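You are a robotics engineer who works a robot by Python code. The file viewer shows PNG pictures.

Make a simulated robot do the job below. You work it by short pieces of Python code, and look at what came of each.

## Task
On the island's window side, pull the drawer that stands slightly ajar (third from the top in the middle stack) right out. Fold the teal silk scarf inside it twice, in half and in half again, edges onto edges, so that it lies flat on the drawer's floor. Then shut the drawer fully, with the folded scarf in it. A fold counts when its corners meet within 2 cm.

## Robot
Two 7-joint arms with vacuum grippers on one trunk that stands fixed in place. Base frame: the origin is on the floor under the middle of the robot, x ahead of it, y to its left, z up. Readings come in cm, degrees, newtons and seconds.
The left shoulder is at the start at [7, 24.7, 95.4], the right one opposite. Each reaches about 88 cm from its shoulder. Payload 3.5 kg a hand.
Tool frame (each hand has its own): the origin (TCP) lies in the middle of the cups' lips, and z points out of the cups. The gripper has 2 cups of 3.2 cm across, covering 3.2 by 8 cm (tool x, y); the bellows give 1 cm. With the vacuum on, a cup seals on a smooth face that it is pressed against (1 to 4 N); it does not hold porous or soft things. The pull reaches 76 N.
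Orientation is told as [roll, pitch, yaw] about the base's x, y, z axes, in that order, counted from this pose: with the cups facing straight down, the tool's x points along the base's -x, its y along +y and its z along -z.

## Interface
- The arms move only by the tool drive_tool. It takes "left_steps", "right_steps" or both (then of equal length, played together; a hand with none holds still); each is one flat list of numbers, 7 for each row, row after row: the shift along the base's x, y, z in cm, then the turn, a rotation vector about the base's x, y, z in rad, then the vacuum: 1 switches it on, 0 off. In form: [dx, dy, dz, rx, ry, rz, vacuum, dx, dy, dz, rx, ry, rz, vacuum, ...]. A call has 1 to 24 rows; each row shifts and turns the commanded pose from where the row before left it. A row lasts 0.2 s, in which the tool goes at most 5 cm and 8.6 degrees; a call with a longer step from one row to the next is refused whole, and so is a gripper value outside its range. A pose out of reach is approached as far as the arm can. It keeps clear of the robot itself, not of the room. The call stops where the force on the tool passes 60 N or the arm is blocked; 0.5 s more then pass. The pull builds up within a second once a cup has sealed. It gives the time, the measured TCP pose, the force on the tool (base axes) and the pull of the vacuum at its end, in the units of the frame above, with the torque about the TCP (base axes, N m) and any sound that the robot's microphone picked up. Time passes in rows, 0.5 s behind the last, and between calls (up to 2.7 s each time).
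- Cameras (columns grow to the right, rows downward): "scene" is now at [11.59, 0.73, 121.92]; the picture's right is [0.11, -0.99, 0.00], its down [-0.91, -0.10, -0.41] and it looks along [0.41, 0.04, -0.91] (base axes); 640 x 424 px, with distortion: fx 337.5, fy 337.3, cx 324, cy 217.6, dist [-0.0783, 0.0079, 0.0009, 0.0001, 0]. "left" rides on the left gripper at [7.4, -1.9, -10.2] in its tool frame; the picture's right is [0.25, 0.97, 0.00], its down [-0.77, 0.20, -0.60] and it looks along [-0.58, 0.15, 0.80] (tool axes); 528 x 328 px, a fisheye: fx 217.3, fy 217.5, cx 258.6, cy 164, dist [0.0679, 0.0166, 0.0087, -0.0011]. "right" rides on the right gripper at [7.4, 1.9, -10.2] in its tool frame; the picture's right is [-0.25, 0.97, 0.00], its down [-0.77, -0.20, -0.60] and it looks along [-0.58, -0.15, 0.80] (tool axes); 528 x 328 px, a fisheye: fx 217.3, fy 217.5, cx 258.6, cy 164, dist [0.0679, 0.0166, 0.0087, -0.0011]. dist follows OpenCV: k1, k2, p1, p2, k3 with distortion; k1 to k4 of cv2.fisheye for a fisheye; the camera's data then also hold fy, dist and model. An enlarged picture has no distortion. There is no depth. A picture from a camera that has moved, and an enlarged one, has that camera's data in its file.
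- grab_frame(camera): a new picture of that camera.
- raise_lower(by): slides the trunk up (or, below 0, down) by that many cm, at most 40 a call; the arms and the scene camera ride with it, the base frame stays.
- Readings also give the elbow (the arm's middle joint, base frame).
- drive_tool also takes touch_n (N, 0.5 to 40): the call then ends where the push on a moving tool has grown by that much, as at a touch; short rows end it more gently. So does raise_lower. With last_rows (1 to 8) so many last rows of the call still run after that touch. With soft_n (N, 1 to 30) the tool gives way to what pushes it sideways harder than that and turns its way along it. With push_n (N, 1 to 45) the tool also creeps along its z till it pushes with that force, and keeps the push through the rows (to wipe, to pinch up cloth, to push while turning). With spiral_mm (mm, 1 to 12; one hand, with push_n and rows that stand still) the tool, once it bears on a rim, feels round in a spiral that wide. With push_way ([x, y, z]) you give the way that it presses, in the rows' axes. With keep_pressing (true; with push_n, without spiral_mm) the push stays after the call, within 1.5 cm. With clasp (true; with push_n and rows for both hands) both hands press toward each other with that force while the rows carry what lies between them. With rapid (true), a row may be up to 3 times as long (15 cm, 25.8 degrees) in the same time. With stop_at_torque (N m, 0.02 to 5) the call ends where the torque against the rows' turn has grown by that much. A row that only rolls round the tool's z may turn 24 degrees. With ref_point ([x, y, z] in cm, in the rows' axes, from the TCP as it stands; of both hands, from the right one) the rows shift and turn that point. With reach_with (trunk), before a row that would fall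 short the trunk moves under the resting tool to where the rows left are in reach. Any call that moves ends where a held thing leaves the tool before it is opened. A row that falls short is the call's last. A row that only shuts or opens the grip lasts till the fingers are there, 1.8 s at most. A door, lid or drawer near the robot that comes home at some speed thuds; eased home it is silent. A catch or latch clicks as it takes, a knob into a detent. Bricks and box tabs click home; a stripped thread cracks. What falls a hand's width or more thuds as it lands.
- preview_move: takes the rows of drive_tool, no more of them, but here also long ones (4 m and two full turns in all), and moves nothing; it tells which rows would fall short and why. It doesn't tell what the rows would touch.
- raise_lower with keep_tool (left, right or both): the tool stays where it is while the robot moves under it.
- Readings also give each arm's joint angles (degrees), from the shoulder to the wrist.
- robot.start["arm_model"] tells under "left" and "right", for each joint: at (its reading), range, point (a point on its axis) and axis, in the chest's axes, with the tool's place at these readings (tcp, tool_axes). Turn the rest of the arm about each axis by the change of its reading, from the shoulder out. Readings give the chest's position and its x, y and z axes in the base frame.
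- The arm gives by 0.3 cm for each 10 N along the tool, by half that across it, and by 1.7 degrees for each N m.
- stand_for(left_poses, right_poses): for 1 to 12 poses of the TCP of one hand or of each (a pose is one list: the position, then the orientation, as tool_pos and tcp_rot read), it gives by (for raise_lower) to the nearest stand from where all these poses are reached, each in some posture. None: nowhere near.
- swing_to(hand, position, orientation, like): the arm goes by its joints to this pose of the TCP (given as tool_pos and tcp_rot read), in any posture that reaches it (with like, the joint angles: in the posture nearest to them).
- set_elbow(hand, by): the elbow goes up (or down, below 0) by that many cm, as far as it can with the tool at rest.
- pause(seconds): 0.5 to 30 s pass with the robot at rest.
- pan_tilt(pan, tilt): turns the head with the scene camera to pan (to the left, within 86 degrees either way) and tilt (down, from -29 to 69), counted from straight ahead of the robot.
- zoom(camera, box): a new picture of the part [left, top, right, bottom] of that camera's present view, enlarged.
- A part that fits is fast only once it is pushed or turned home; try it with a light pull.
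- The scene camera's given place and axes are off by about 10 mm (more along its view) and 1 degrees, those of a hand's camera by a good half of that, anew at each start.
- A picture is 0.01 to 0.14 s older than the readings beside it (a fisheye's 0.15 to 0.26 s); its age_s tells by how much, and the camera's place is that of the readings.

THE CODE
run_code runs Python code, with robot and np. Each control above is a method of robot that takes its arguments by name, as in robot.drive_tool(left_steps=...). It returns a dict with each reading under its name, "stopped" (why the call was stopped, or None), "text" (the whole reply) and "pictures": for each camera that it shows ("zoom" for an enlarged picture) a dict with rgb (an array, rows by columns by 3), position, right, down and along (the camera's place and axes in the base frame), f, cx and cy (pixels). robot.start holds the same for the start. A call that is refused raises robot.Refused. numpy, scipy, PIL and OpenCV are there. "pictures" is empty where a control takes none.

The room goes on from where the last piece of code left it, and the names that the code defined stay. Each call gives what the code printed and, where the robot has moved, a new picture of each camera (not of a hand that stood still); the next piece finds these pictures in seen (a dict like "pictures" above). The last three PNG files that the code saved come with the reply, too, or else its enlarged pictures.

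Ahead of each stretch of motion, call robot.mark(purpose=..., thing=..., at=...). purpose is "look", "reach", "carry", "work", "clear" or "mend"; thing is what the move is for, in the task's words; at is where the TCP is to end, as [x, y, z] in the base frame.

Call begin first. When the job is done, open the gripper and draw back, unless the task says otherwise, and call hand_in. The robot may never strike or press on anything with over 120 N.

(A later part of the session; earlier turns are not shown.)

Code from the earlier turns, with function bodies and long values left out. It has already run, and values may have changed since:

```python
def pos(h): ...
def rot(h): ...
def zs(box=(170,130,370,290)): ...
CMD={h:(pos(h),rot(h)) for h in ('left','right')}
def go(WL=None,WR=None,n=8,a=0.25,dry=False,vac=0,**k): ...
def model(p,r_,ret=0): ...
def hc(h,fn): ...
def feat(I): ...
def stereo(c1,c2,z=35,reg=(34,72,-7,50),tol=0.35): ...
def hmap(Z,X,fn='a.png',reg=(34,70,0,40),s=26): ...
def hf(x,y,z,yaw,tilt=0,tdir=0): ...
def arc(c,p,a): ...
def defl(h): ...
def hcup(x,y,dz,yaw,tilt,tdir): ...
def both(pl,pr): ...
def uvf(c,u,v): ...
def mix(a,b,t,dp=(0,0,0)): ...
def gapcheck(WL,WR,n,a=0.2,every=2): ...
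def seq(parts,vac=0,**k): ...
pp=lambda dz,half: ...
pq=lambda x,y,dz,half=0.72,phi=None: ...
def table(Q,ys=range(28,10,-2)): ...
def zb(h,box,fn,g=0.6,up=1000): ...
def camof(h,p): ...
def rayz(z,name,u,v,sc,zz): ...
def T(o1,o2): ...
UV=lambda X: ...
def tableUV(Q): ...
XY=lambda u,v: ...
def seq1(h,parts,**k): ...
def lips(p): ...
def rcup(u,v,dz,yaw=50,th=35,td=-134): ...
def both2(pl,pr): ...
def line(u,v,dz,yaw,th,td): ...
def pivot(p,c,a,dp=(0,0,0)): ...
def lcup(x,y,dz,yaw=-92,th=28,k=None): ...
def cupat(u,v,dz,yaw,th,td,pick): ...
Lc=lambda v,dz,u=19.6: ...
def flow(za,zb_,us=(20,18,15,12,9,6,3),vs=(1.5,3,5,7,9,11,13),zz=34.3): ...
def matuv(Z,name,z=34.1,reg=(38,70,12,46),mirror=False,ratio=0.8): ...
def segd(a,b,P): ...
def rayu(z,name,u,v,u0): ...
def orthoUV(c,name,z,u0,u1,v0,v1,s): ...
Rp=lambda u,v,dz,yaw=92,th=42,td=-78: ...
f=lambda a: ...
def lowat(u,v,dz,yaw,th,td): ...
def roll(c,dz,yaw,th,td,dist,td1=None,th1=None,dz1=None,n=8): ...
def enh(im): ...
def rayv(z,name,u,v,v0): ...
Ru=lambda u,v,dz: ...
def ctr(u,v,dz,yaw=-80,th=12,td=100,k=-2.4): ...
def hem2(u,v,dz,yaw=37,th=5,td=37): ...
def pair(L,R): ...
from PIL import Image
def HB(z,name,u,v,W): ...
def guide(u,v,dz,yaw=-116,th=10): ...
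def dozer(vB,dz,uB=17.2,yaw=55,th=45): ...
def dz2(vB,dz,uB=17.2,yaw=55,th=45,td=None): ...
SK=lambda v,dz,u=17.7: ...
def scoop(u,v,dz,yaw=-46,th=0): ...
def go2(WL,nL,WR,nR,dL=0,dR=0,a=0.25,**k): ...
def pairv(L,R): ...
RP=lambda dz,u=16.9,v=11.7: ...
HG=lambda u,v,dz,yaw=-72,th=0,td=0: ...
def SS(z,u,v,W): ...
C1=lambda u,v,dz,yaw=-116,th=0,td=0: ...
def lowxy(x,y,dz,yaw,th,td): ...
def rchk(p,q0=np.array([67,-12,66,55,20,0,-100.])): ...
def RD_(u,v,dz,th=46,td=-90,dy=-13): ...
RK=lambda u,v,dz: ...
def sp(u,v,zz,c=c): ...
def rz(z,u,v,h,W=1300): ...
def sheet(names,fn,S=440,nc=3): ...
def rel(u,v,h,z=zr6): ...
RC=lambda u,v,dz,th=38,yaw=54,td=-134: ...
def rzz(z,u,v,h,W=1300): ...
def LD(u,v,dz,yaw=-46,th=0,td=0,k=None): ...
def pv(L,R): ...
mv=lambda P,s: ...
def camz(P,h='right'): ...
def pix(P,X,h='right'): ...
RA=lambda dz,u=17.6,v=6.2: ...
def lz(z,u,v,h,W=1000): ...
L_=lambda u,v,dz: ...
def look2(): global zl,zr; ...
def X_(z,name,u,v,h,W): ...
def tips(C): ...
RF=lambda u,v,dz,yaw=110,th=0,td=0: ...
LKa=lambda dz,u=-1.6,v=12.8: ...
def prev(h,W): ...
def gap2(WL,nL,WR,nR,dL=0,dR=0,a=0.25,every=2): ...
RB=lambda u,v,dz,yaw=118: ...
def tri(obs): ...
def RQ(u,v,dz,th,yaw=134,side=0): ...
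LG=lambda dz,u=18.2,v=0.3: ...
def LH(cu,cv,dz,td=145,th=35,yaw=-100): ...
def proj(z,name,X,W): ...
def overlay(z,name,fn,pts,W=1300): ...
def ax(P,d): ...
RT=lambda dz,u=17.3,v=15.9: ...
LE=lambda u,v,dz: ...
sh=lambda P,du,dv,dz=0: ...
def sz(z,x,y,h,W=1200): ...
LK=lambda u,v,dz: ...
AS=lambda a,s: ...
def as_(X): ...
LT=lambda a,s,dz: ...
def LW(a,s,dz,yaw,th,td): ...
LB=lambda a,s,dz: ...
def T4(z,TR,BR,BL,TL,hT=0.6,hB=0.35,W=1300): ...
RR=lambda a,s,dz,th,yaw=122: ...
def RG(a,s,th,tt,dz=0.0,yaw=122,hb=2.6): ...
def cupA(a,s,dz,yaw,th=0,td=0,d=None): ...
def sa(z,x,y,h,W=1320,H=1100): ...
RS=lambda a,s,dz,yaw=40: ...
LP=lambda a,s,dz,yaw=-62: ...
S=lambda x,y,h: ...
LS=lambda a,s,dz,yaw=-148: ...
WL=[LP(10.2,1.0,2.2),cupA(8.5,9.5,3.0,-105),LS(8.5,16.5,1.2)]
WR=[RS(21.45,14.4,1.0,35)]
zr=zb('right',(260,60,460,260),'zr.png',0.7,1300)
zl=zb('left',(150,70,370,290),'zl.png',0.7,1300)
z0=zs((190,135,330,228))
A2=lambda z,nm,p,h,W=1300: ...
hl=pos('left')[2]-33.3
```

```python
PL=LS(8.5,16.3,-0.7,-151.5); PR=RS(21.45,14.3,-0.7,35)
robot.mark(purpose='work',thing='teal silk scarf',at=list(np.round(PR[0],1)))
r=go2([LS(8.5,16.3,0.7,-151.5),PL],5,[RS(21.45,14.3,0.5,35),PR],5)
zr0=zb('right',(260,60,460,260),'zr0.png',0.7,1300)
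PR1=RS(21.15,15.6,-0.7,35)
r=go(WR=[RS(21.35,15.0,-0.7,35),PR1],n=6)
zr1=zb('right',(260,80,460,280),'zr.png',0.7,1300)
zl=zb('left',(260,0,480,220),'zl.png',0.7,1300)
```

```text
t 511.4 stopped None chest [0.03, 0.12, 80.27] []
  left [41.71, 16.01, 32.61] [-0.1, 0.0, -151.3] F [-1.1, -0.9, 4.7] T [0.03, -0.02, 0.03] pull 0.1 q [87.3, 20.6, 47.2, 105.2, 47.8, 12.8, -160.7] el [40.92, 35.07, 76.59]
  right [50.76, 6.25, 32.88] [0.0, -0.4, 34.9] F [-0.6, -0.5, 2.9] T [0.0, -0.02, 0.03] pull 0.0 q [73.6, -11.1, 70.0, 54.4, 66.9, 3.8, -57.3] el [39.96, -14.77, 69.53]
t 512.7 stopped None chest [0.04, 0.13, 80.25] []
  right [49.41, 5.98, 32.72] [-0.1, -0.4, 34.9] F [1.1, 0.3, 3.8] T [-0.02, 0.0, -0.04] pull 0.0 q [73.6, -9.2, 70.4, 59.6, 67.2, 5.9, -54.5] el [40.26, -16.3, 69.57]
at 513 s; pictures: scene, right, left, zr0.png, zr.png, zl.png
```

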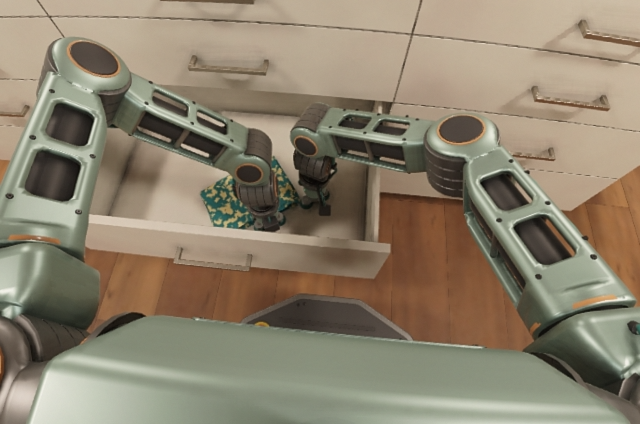

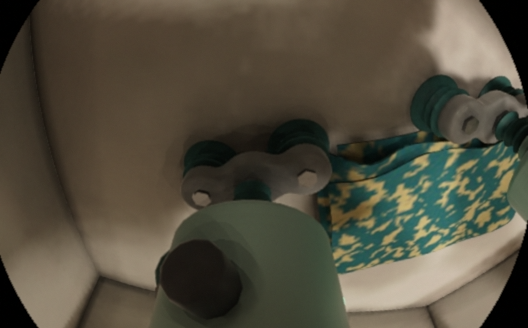

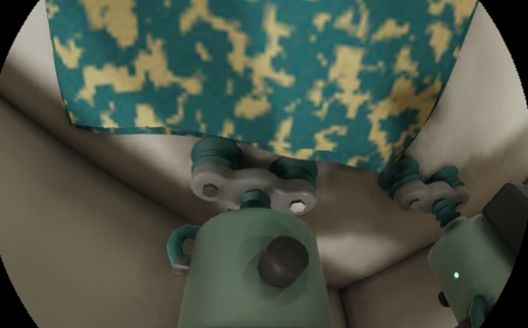

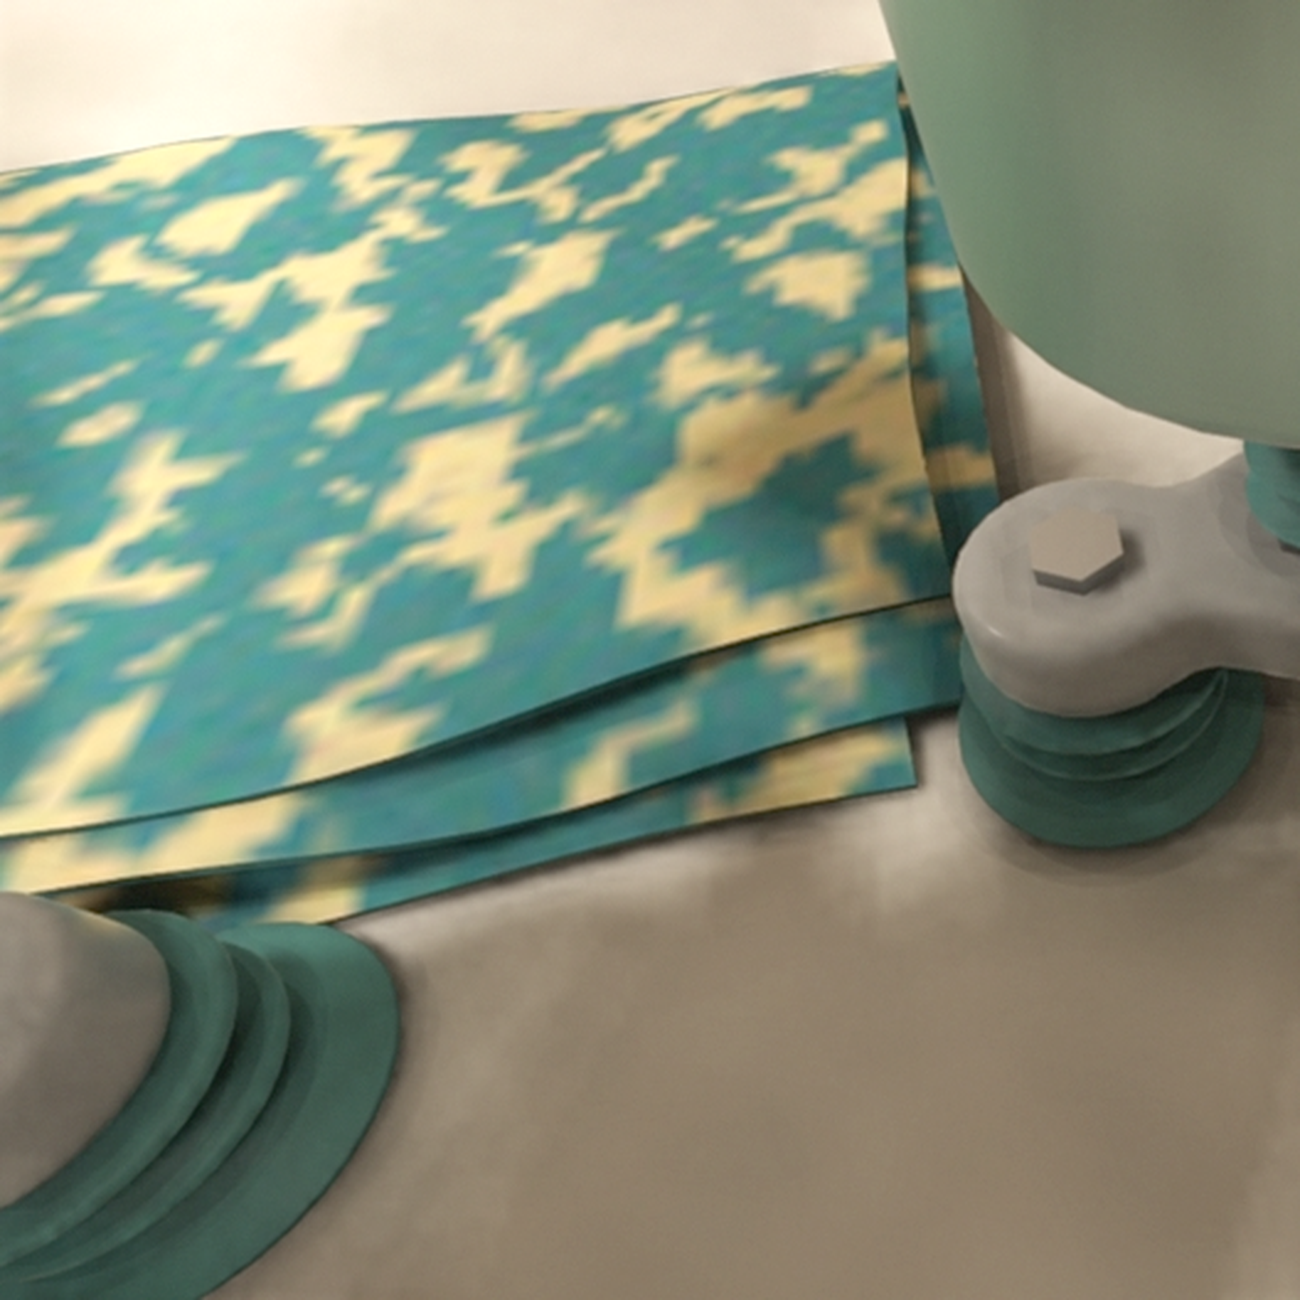

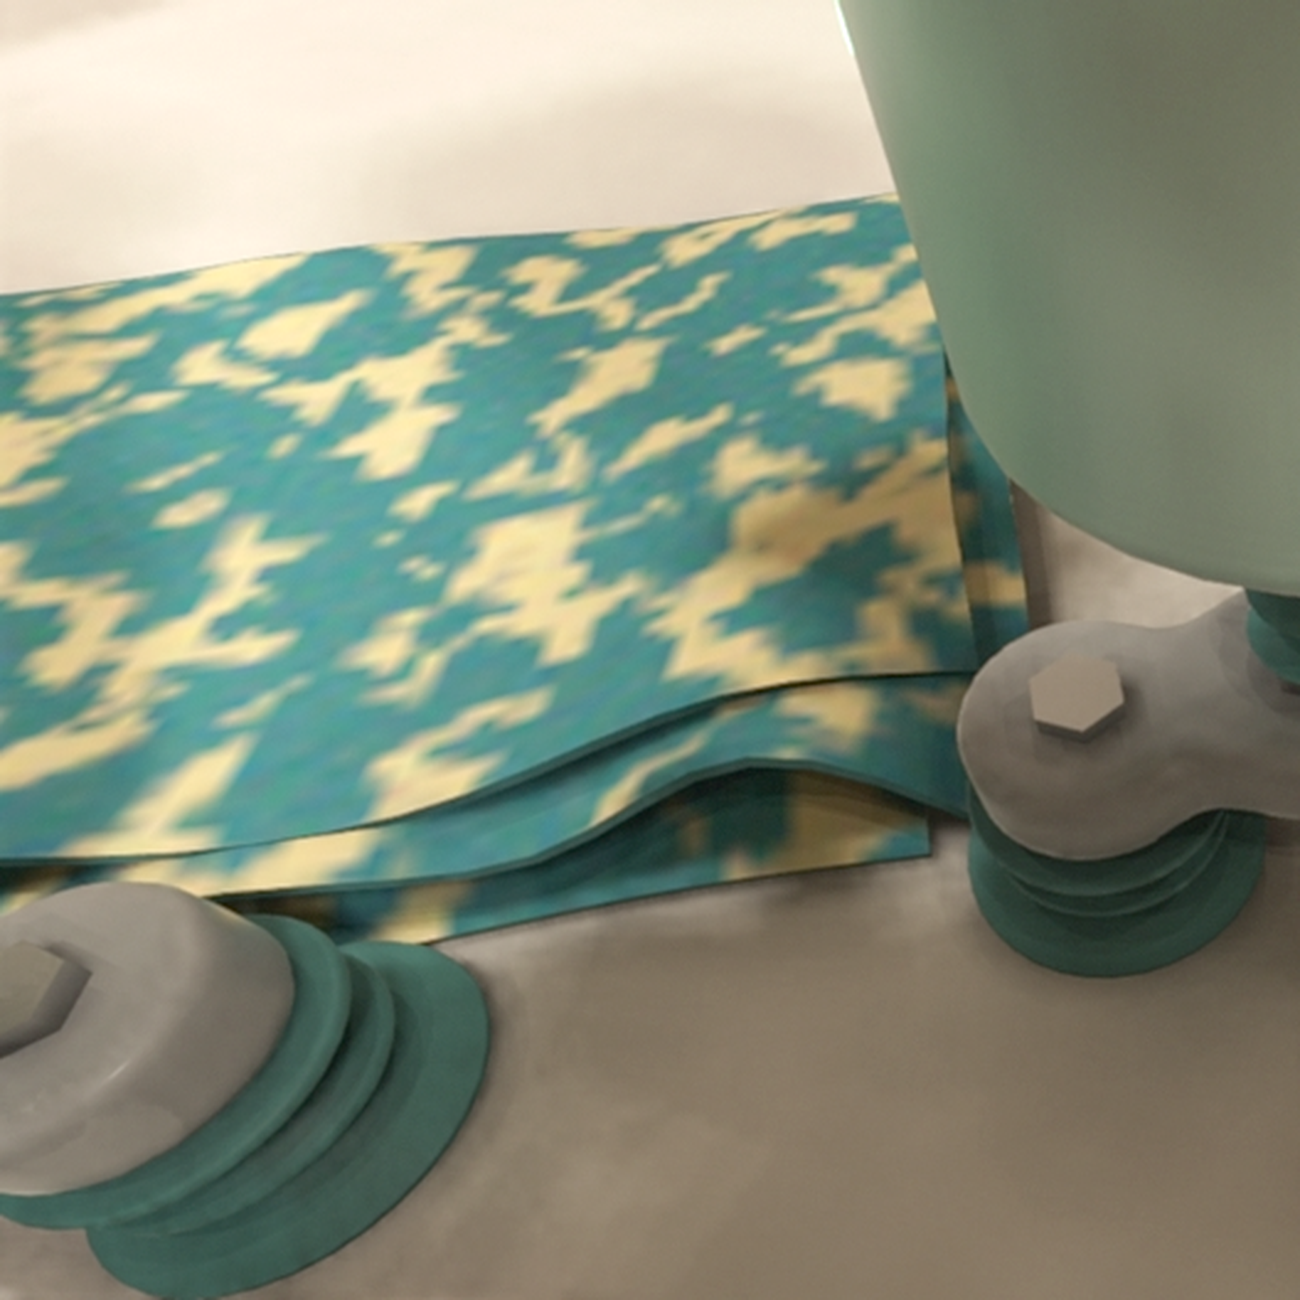

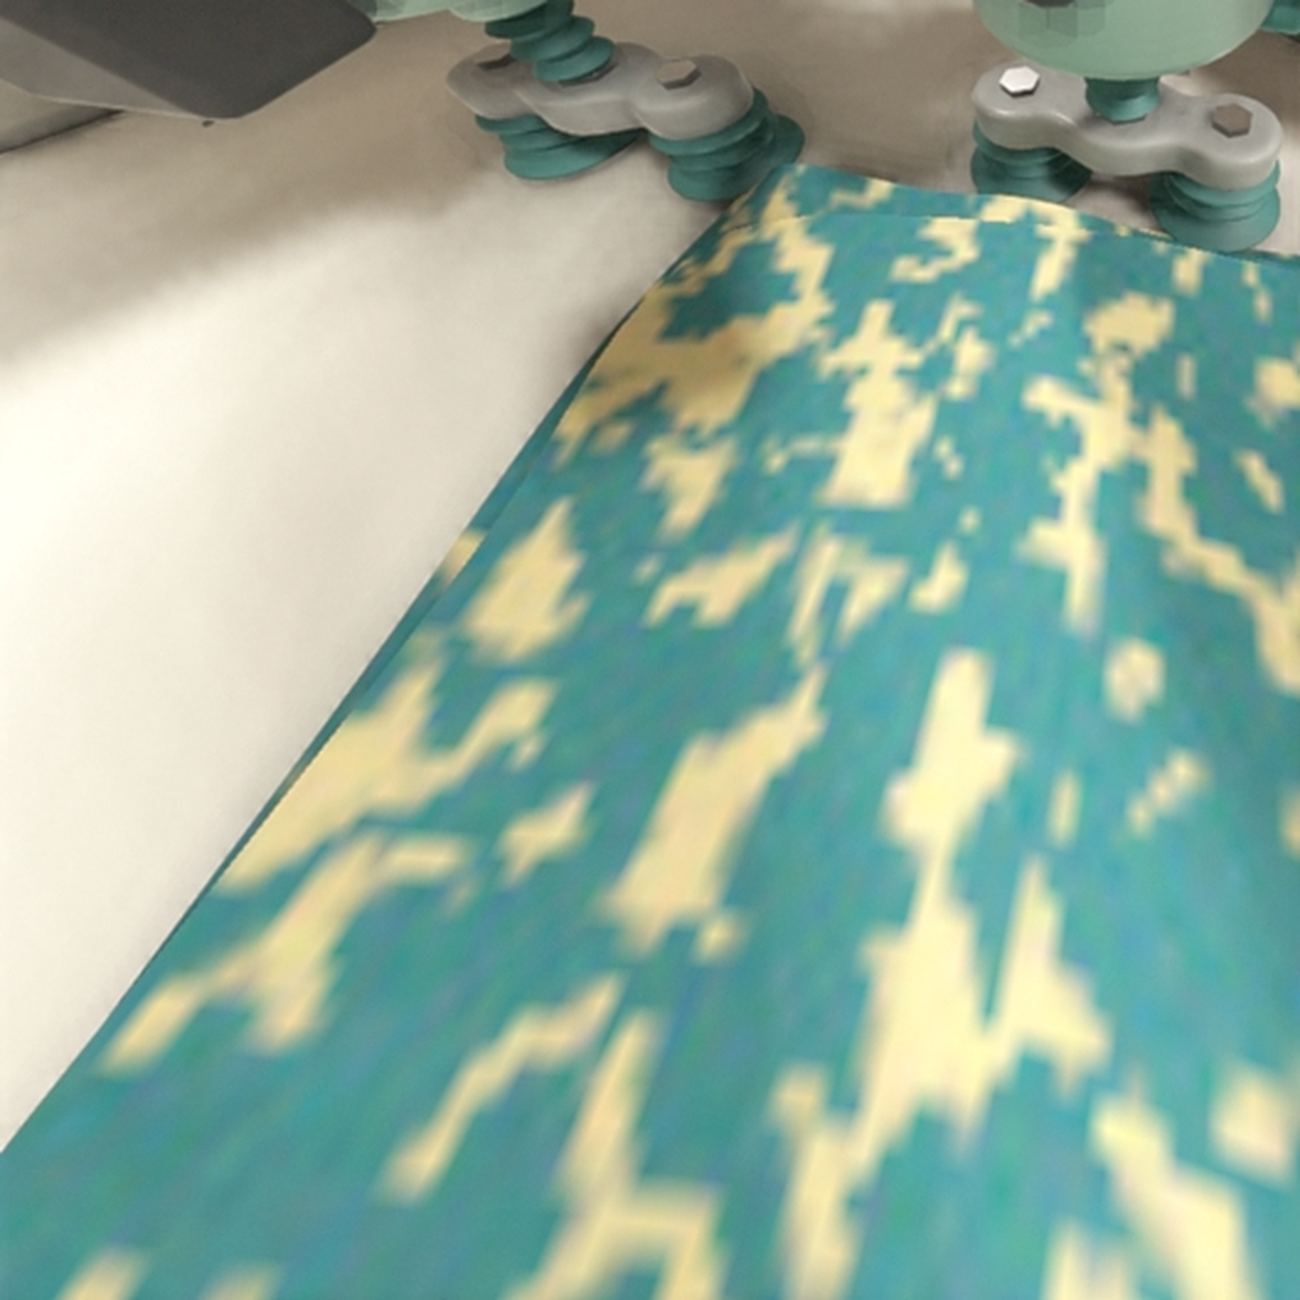

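```python
for nm,p0,p1,h in [('BLtip',(916,787),(930,855),0.12),('BRmark',(993,465),(1024,590),0.3),('BRmark2',(958,278),(955,395),0.3),('TRblob',(812,285),(862,388),0.55),('TRnearcrest',(752,105),(800,228),0.9),('crest',(870,66),(880,196),0.6),('TRmid',(465,490),(520,570),0.55),('TRhem',(745,643),(790,683),0.7)]:
    print(nm,A2(zr0,'right',p0,h),A2(zr1,'right',p1,h))
z0=zs((190,135,330,228))
Image.fromarray(z0['rgb']).resize((1280,844),Image.LANCZOS).save('zs.png')
zg=zb('left',(380,0,528,148),'zg.png',0.7,1000)
```

```text
BLtip [19.34, 14.86] [19.07, 15.25]
BRmark [20.25, 10.42] [20.25, 11.42]
BRmark2 [19.8, 6.16] [19.33, 6.62]
TRblob [17.75, 6.27] [17.98, 6.53]
TRnearcrest [16.44, 1.12] [16.71, 1.6]
crest [18.25, -0.65] [17.94, -0.15]
TRmid [13.91, 9.76] [13.81, 9.92]
TRhem [17.68, 13.07] [17.59, 12.9]
at 513 s; pictures: zs.png, zg.png
```

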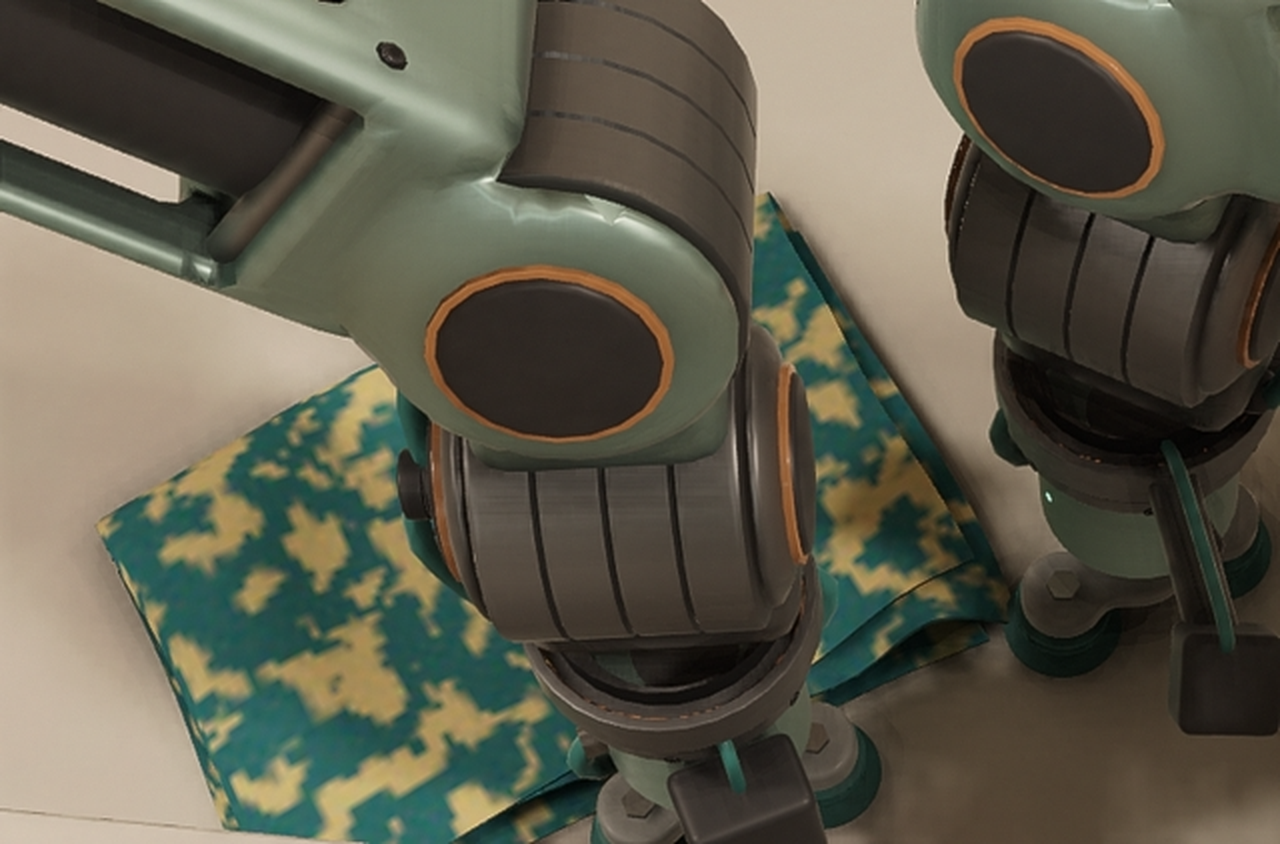

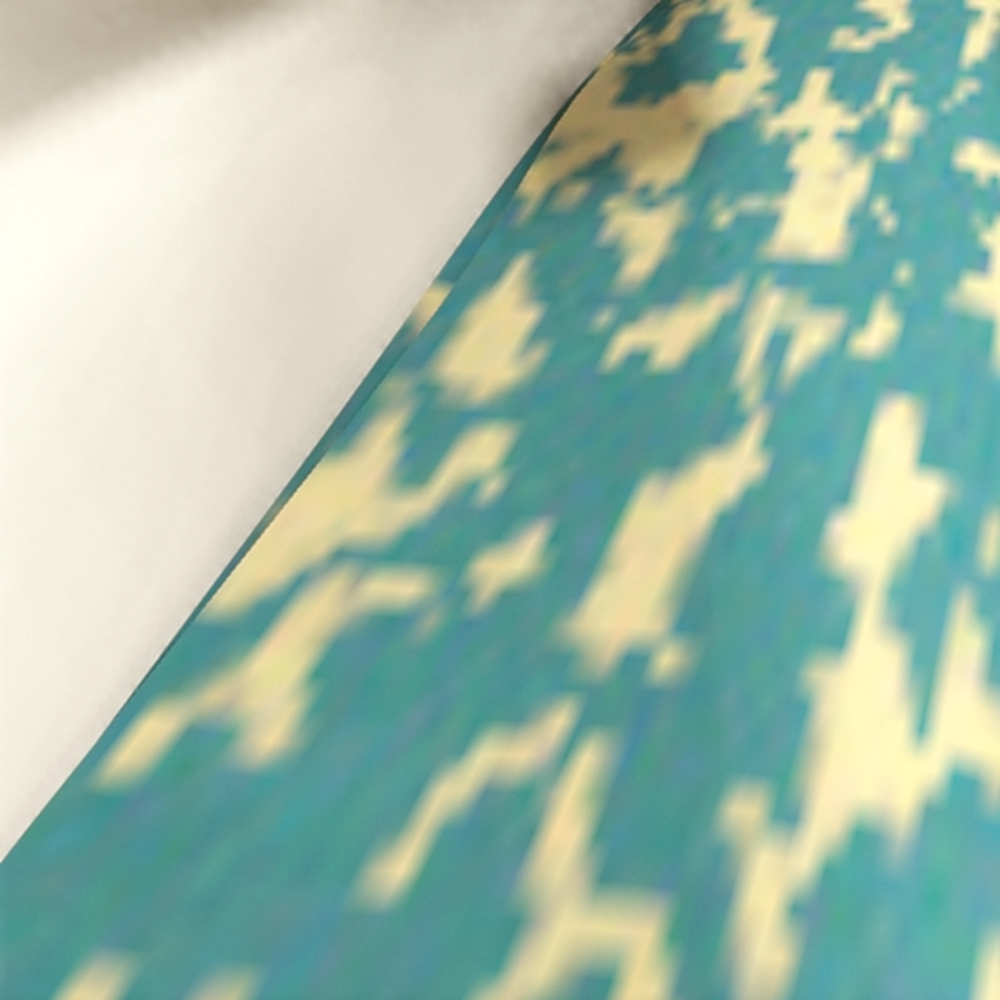

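```python
PR2=RS(21.1,16.7,-0.7,35)
print(pv(CMD['left'],PR2)[:4])
robot.mark(purpose='work',thing='teal silk scarf',at=list(np.round(PR2[0],1)))
r=go(WR=PR2,n=5)
zr2=zb('right',(260,80,460,280),'zr.png',0.7,1300)
z1=zs((240,140,320,220)); print(z1['rgb'].shape)
Image.fromarray(z1['rgb']).resize((1280,844),Image.LANCZOS).save('zs.png')
z2=zs((190,135,330,228))
a=Image.fromarray(z0['rgb']).resize((1280,844),Image.LANCZOS).crop((700,150,1150,750)); b=Image.fromarray(z2['rgb']).resize((1280,844),Image.LANCZOS).crop((700,150,1150,750))
im=Image.new('RGB',(900,600)); im.paste(a,(0,0)); im.paste(b,(450,0)); im.resize((1500,1000),Image.LANCZOS).save('cmp.png')
```

```text
(np.float64(3.5580585033457997), (29, 30), (2.1, 'front', 11), (4.3, 'front', 9))
t 514.0 stopped None chest [0.03, 0.13, 80.25] []
  right [48.43, 5.24, 32.68] [0.0, -0.4, 34.9] F [0.3, 0.8, 3.9] T [-0.03, 0.04, 0.0] pull 0.1 q [73.6, -7.5, 70.6, 63.5, 67.3, 7.4, -52.6] el [40.22, -17.08, 69.38]
(422, 640, 3)
at 514 s; pictures: scene, right, zr.png, zs.png, cmp.png
```

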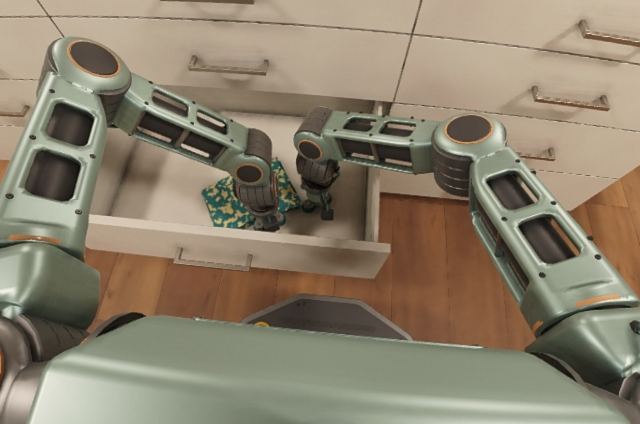

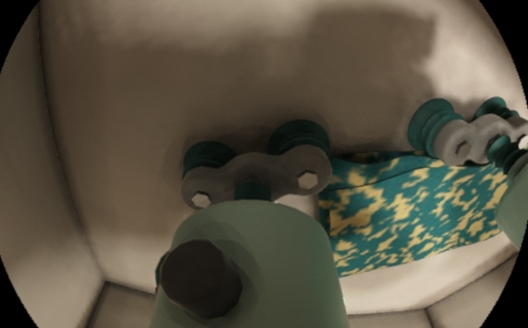

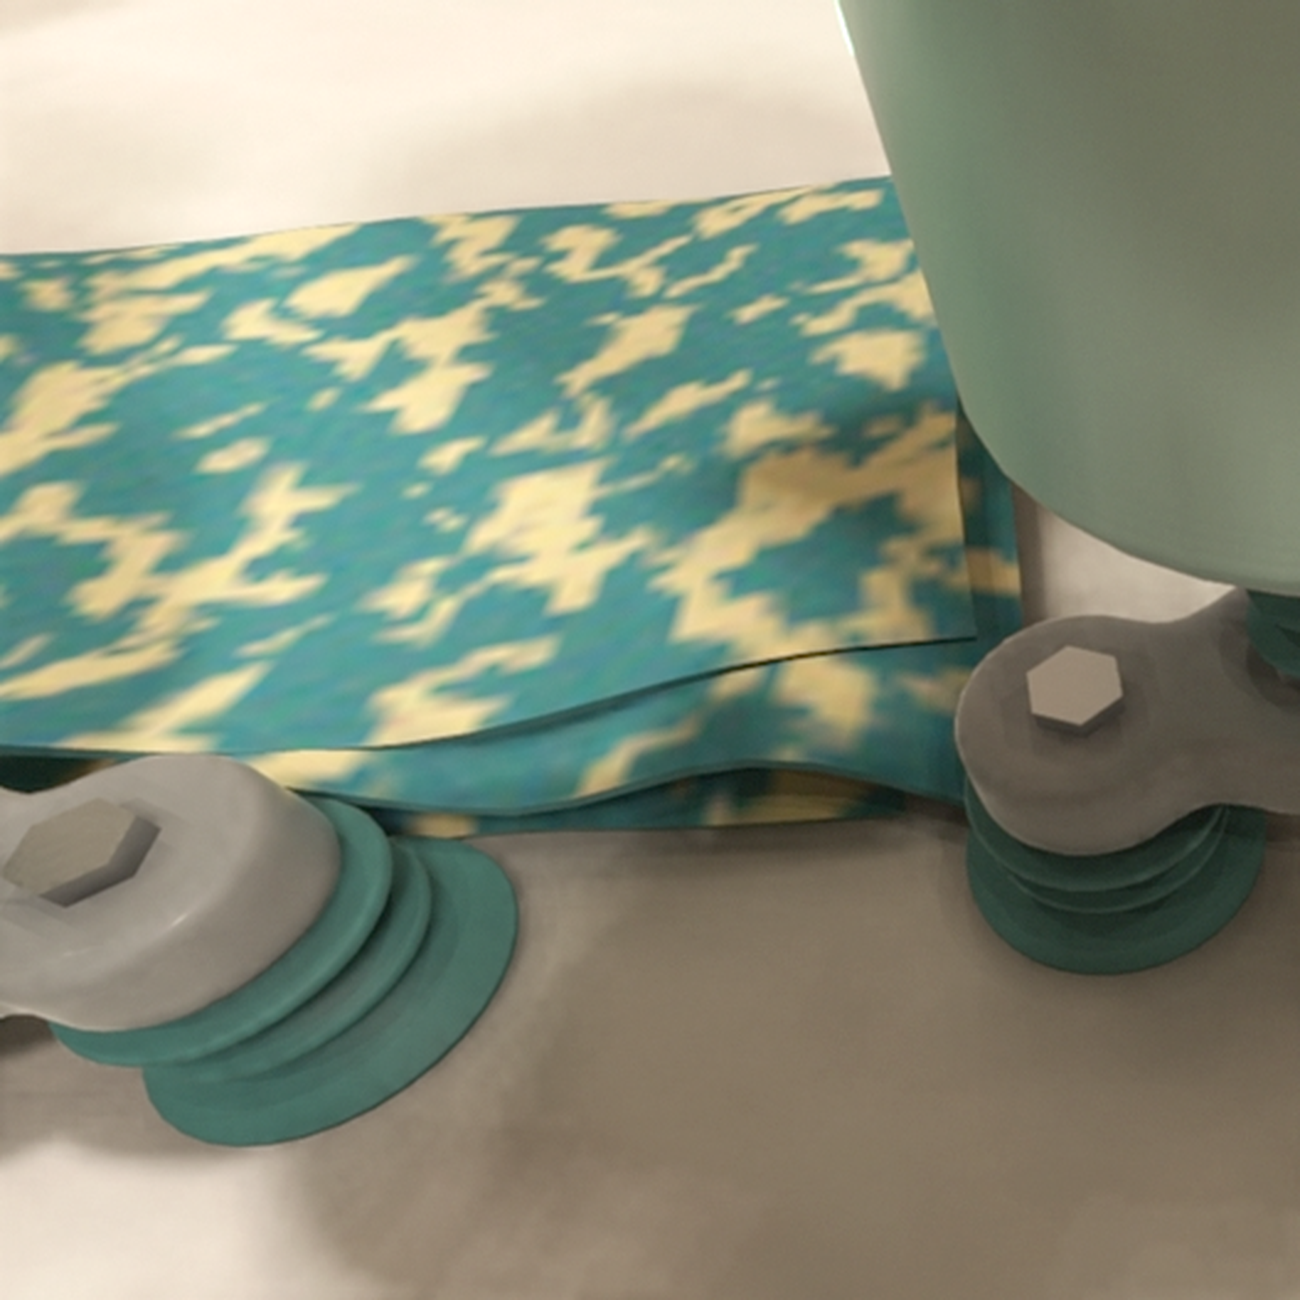

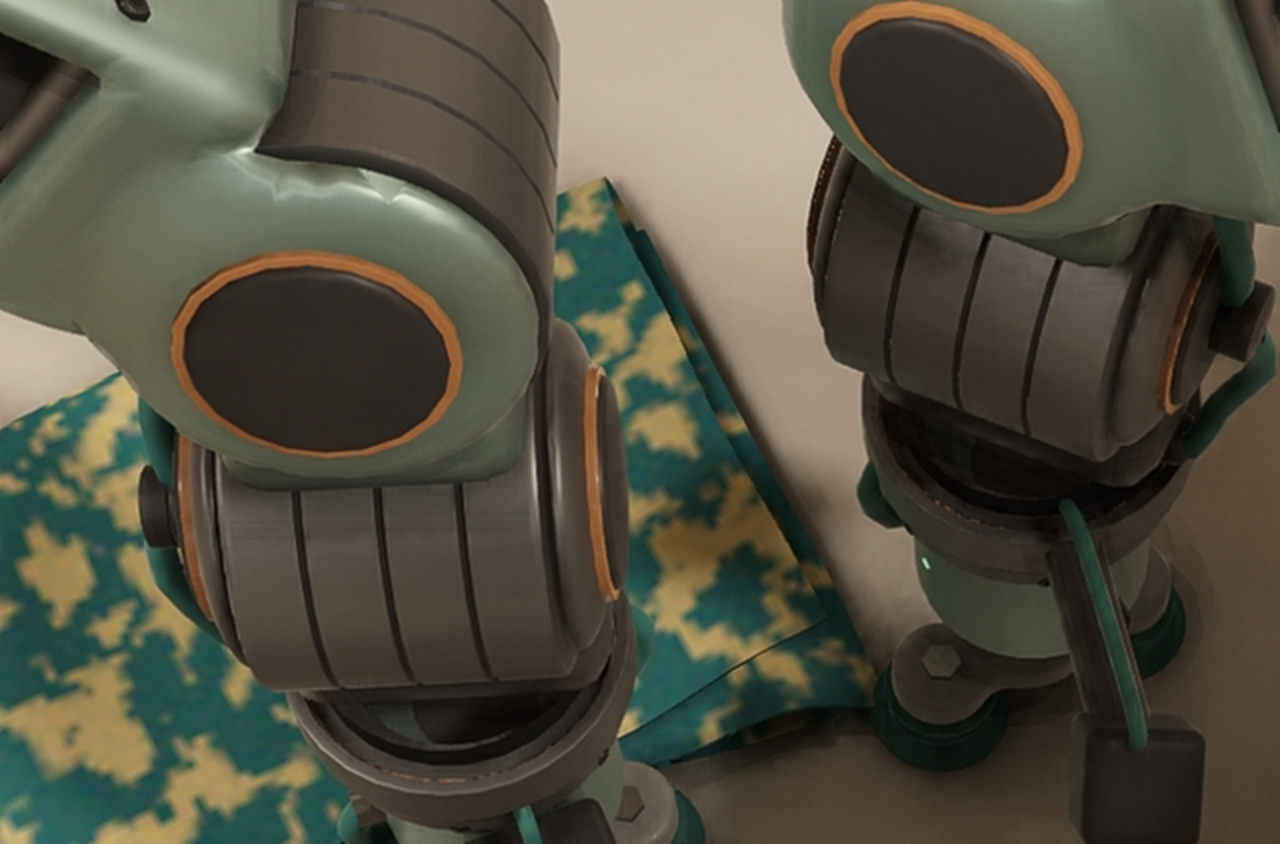

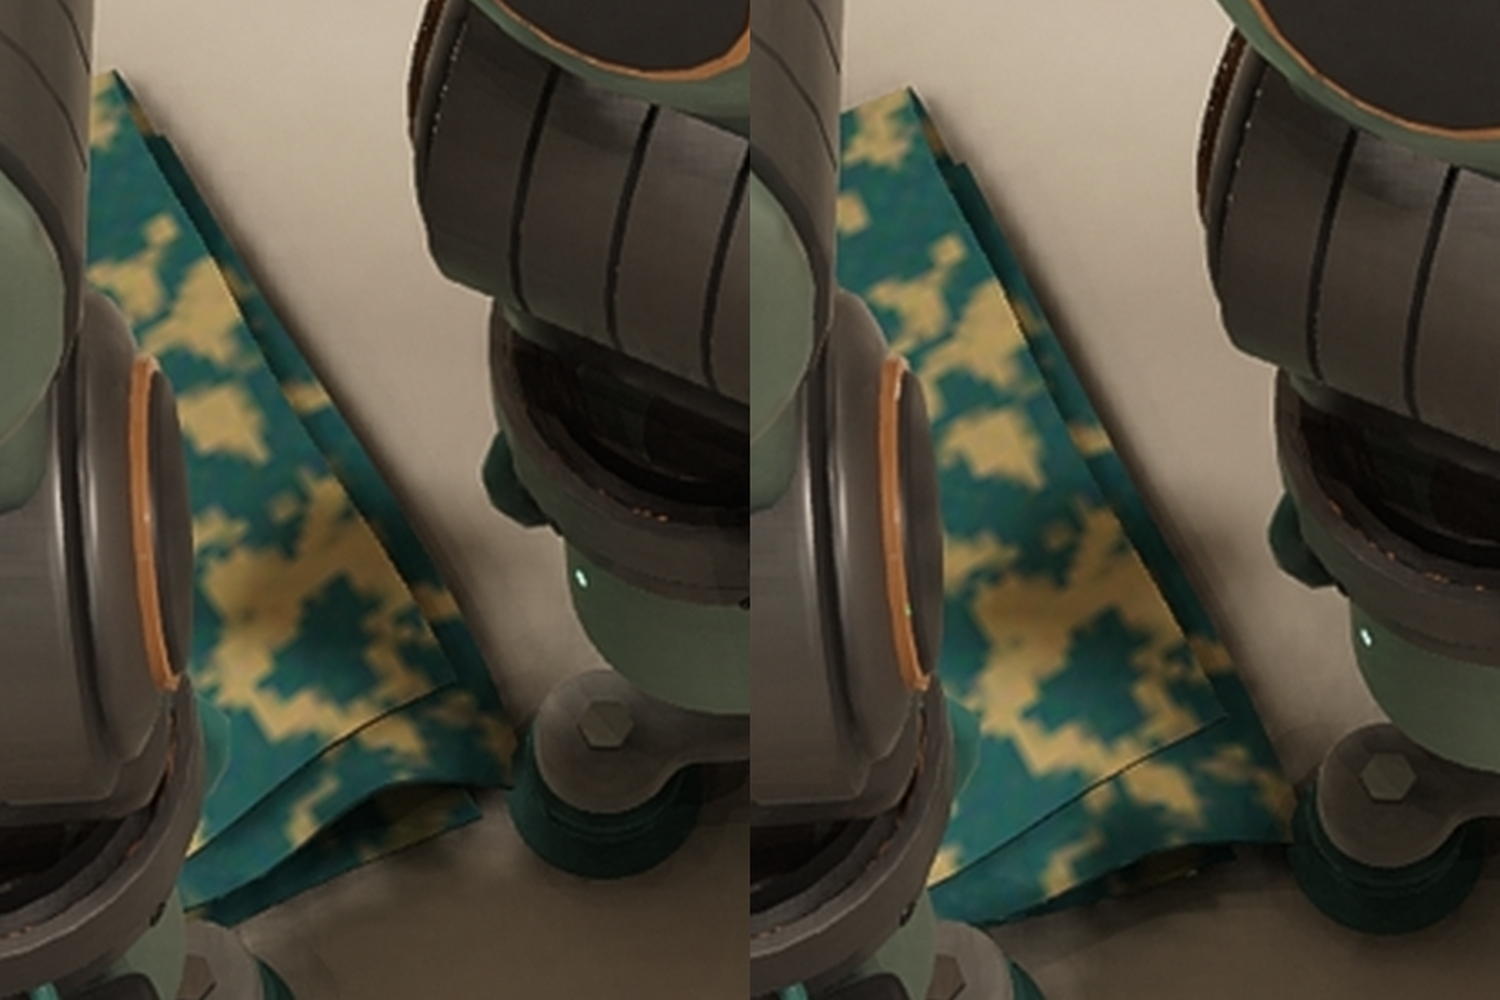

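```python
robot.mark(purpose='clear',thing='teal silk scarf',at=list(np.round(RS(22.2,16.0,1.2,35)[0],1)))
r=go(WR=[RS(21.1,16.7,0.15,35),RS(21.3,16.7,0.7,35),RS(22.3,15.6,1.2,35)],n=8)
zr3=zb('right',(260,60,460,260),'zr.png',0.7,1300)
z3=zs((190,135,330,228))
a=Image.fromarray(z2['rgb']).resize((1280,844),Image.LANCZOS).crop((700,150,1150,750)); b=Image.fromarray(z3['rgb']).resize((1280,844),Image.LANCZOS).crop((700,150,1150,750))
im=Image.new('RGB',(900,600)); im.paste(a,(0,0)); im.paste(b,(450,0)); im.resize((1500,1000),Image.LANCZOS).save('cmp.png')
```

```text
t 516.1 stopped None chest [0.06, 0.13, 80.25] []
  right [49.95, 4.79, 34.57] [-0.1, -0.3, 35.0] F [0.4, -0.1, -0.7] T [-0.02, 0.0, 0.04] pull 0.0 q [76.0, -7.1, 71.0, 63.1, 68.3, 5.1, -53.3] el [40.92, -17.24, 70.99]
at 516 s; pictures: scene, right, zr.png, cmp.png
```

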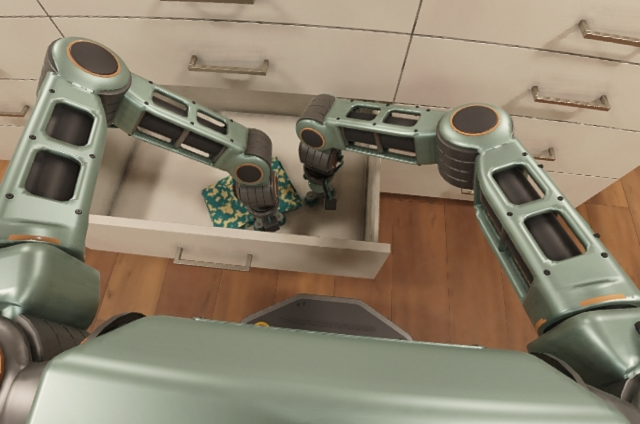

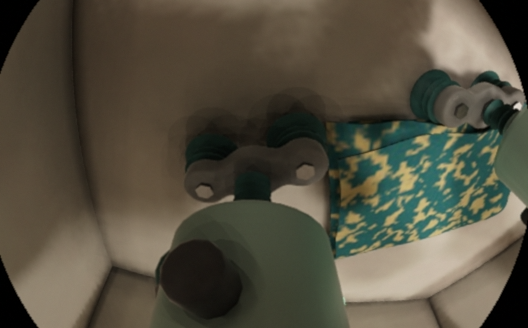

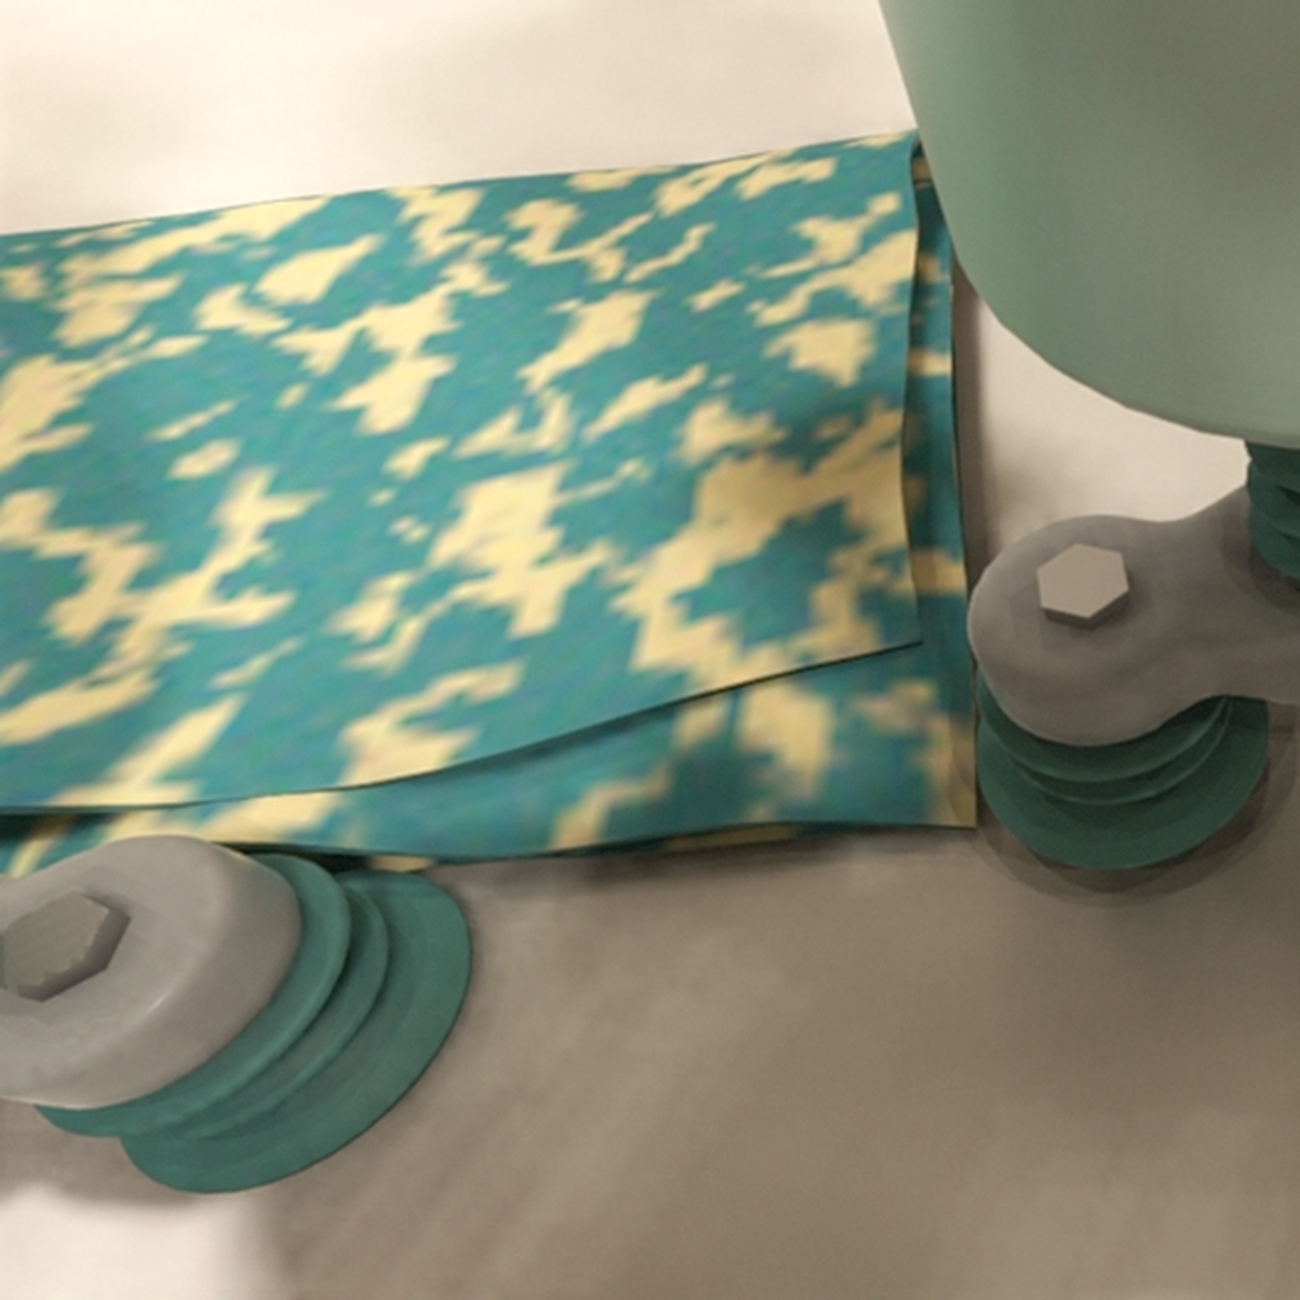

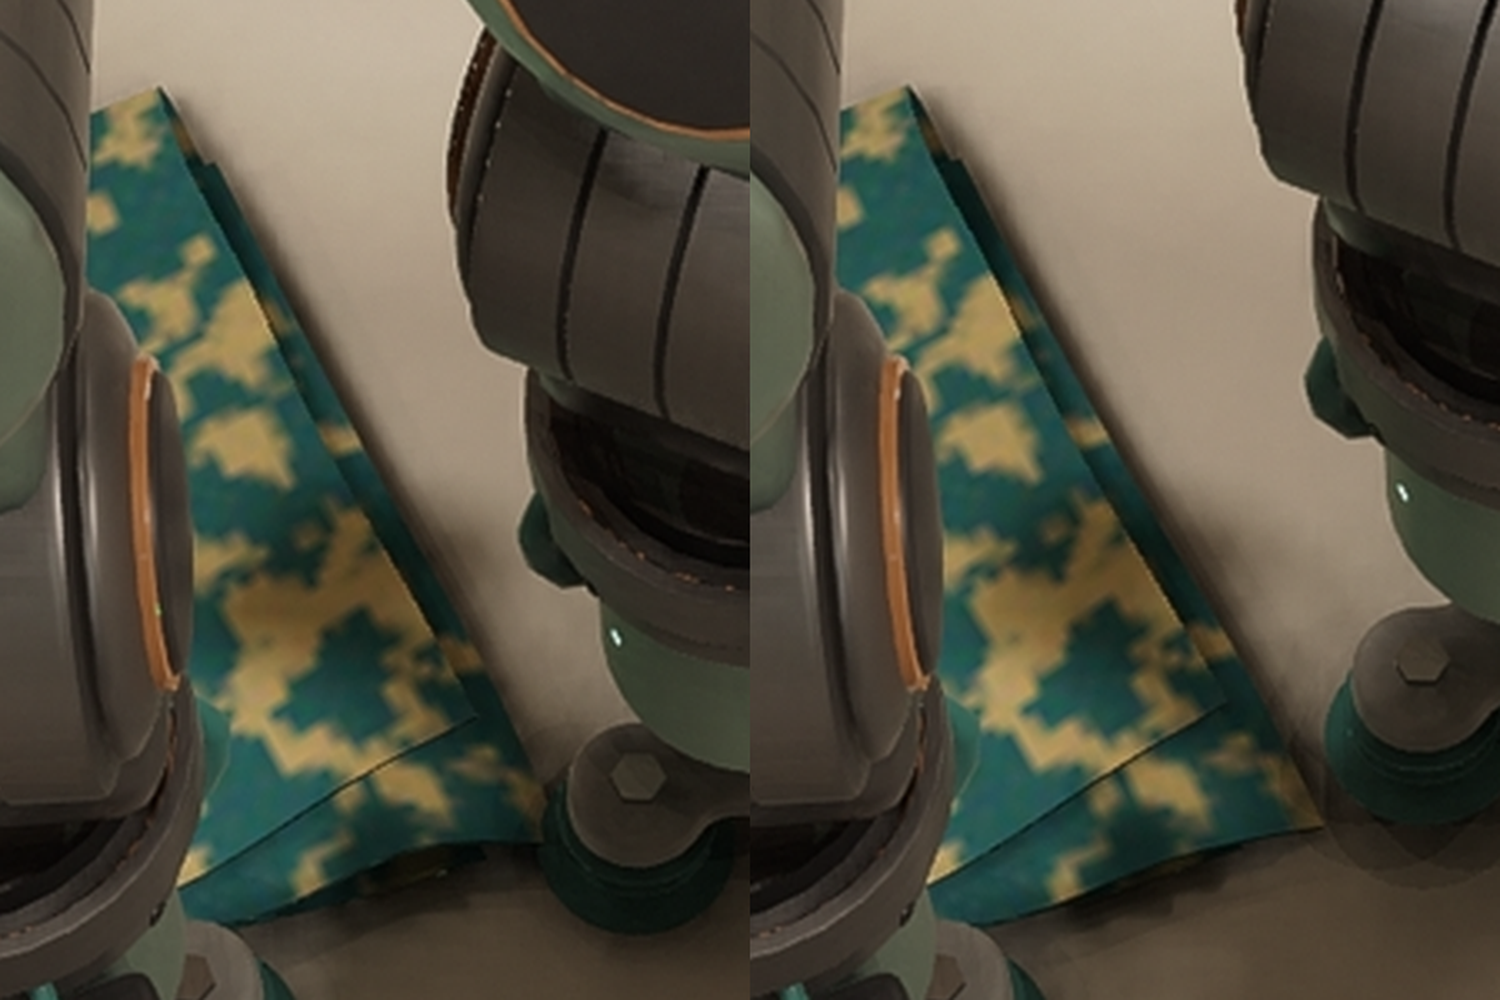

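```python
Sx=lambda x,y,h: sa(z3,700+(x-750)/1.6667,150+y/1.6667,h,1280,844)
print('G',Sx(909,87,0.5),"G'",Sx(962,158,0.4),'TR',Sx(1223,701,0.5),'BR',Sx(1324,826,0.25),'BL?',Sx(1250,850,0.12))
T4(zr3,(921,643),(976,827),None,None,hT=0.5,hB=0.25)
zt=zb('right',(290,80,380,170),'zt.png',0.5,1300)
zt2=zb('right',(290,160,380,250),'zt2.png',0.5,1300)
```

```text
G [19.82, -0.24] G' [20.08, 1.46] TR [19.67, 13.23] BR [20.24, 15.96] BL? [18.97, 15.75]
{'TR': [19.73, 13.31], 'BR': [20.34, 15.97]}
{'TR-BR': 2.74}
at 516 s; pictures: zt.png, zt2.png
```

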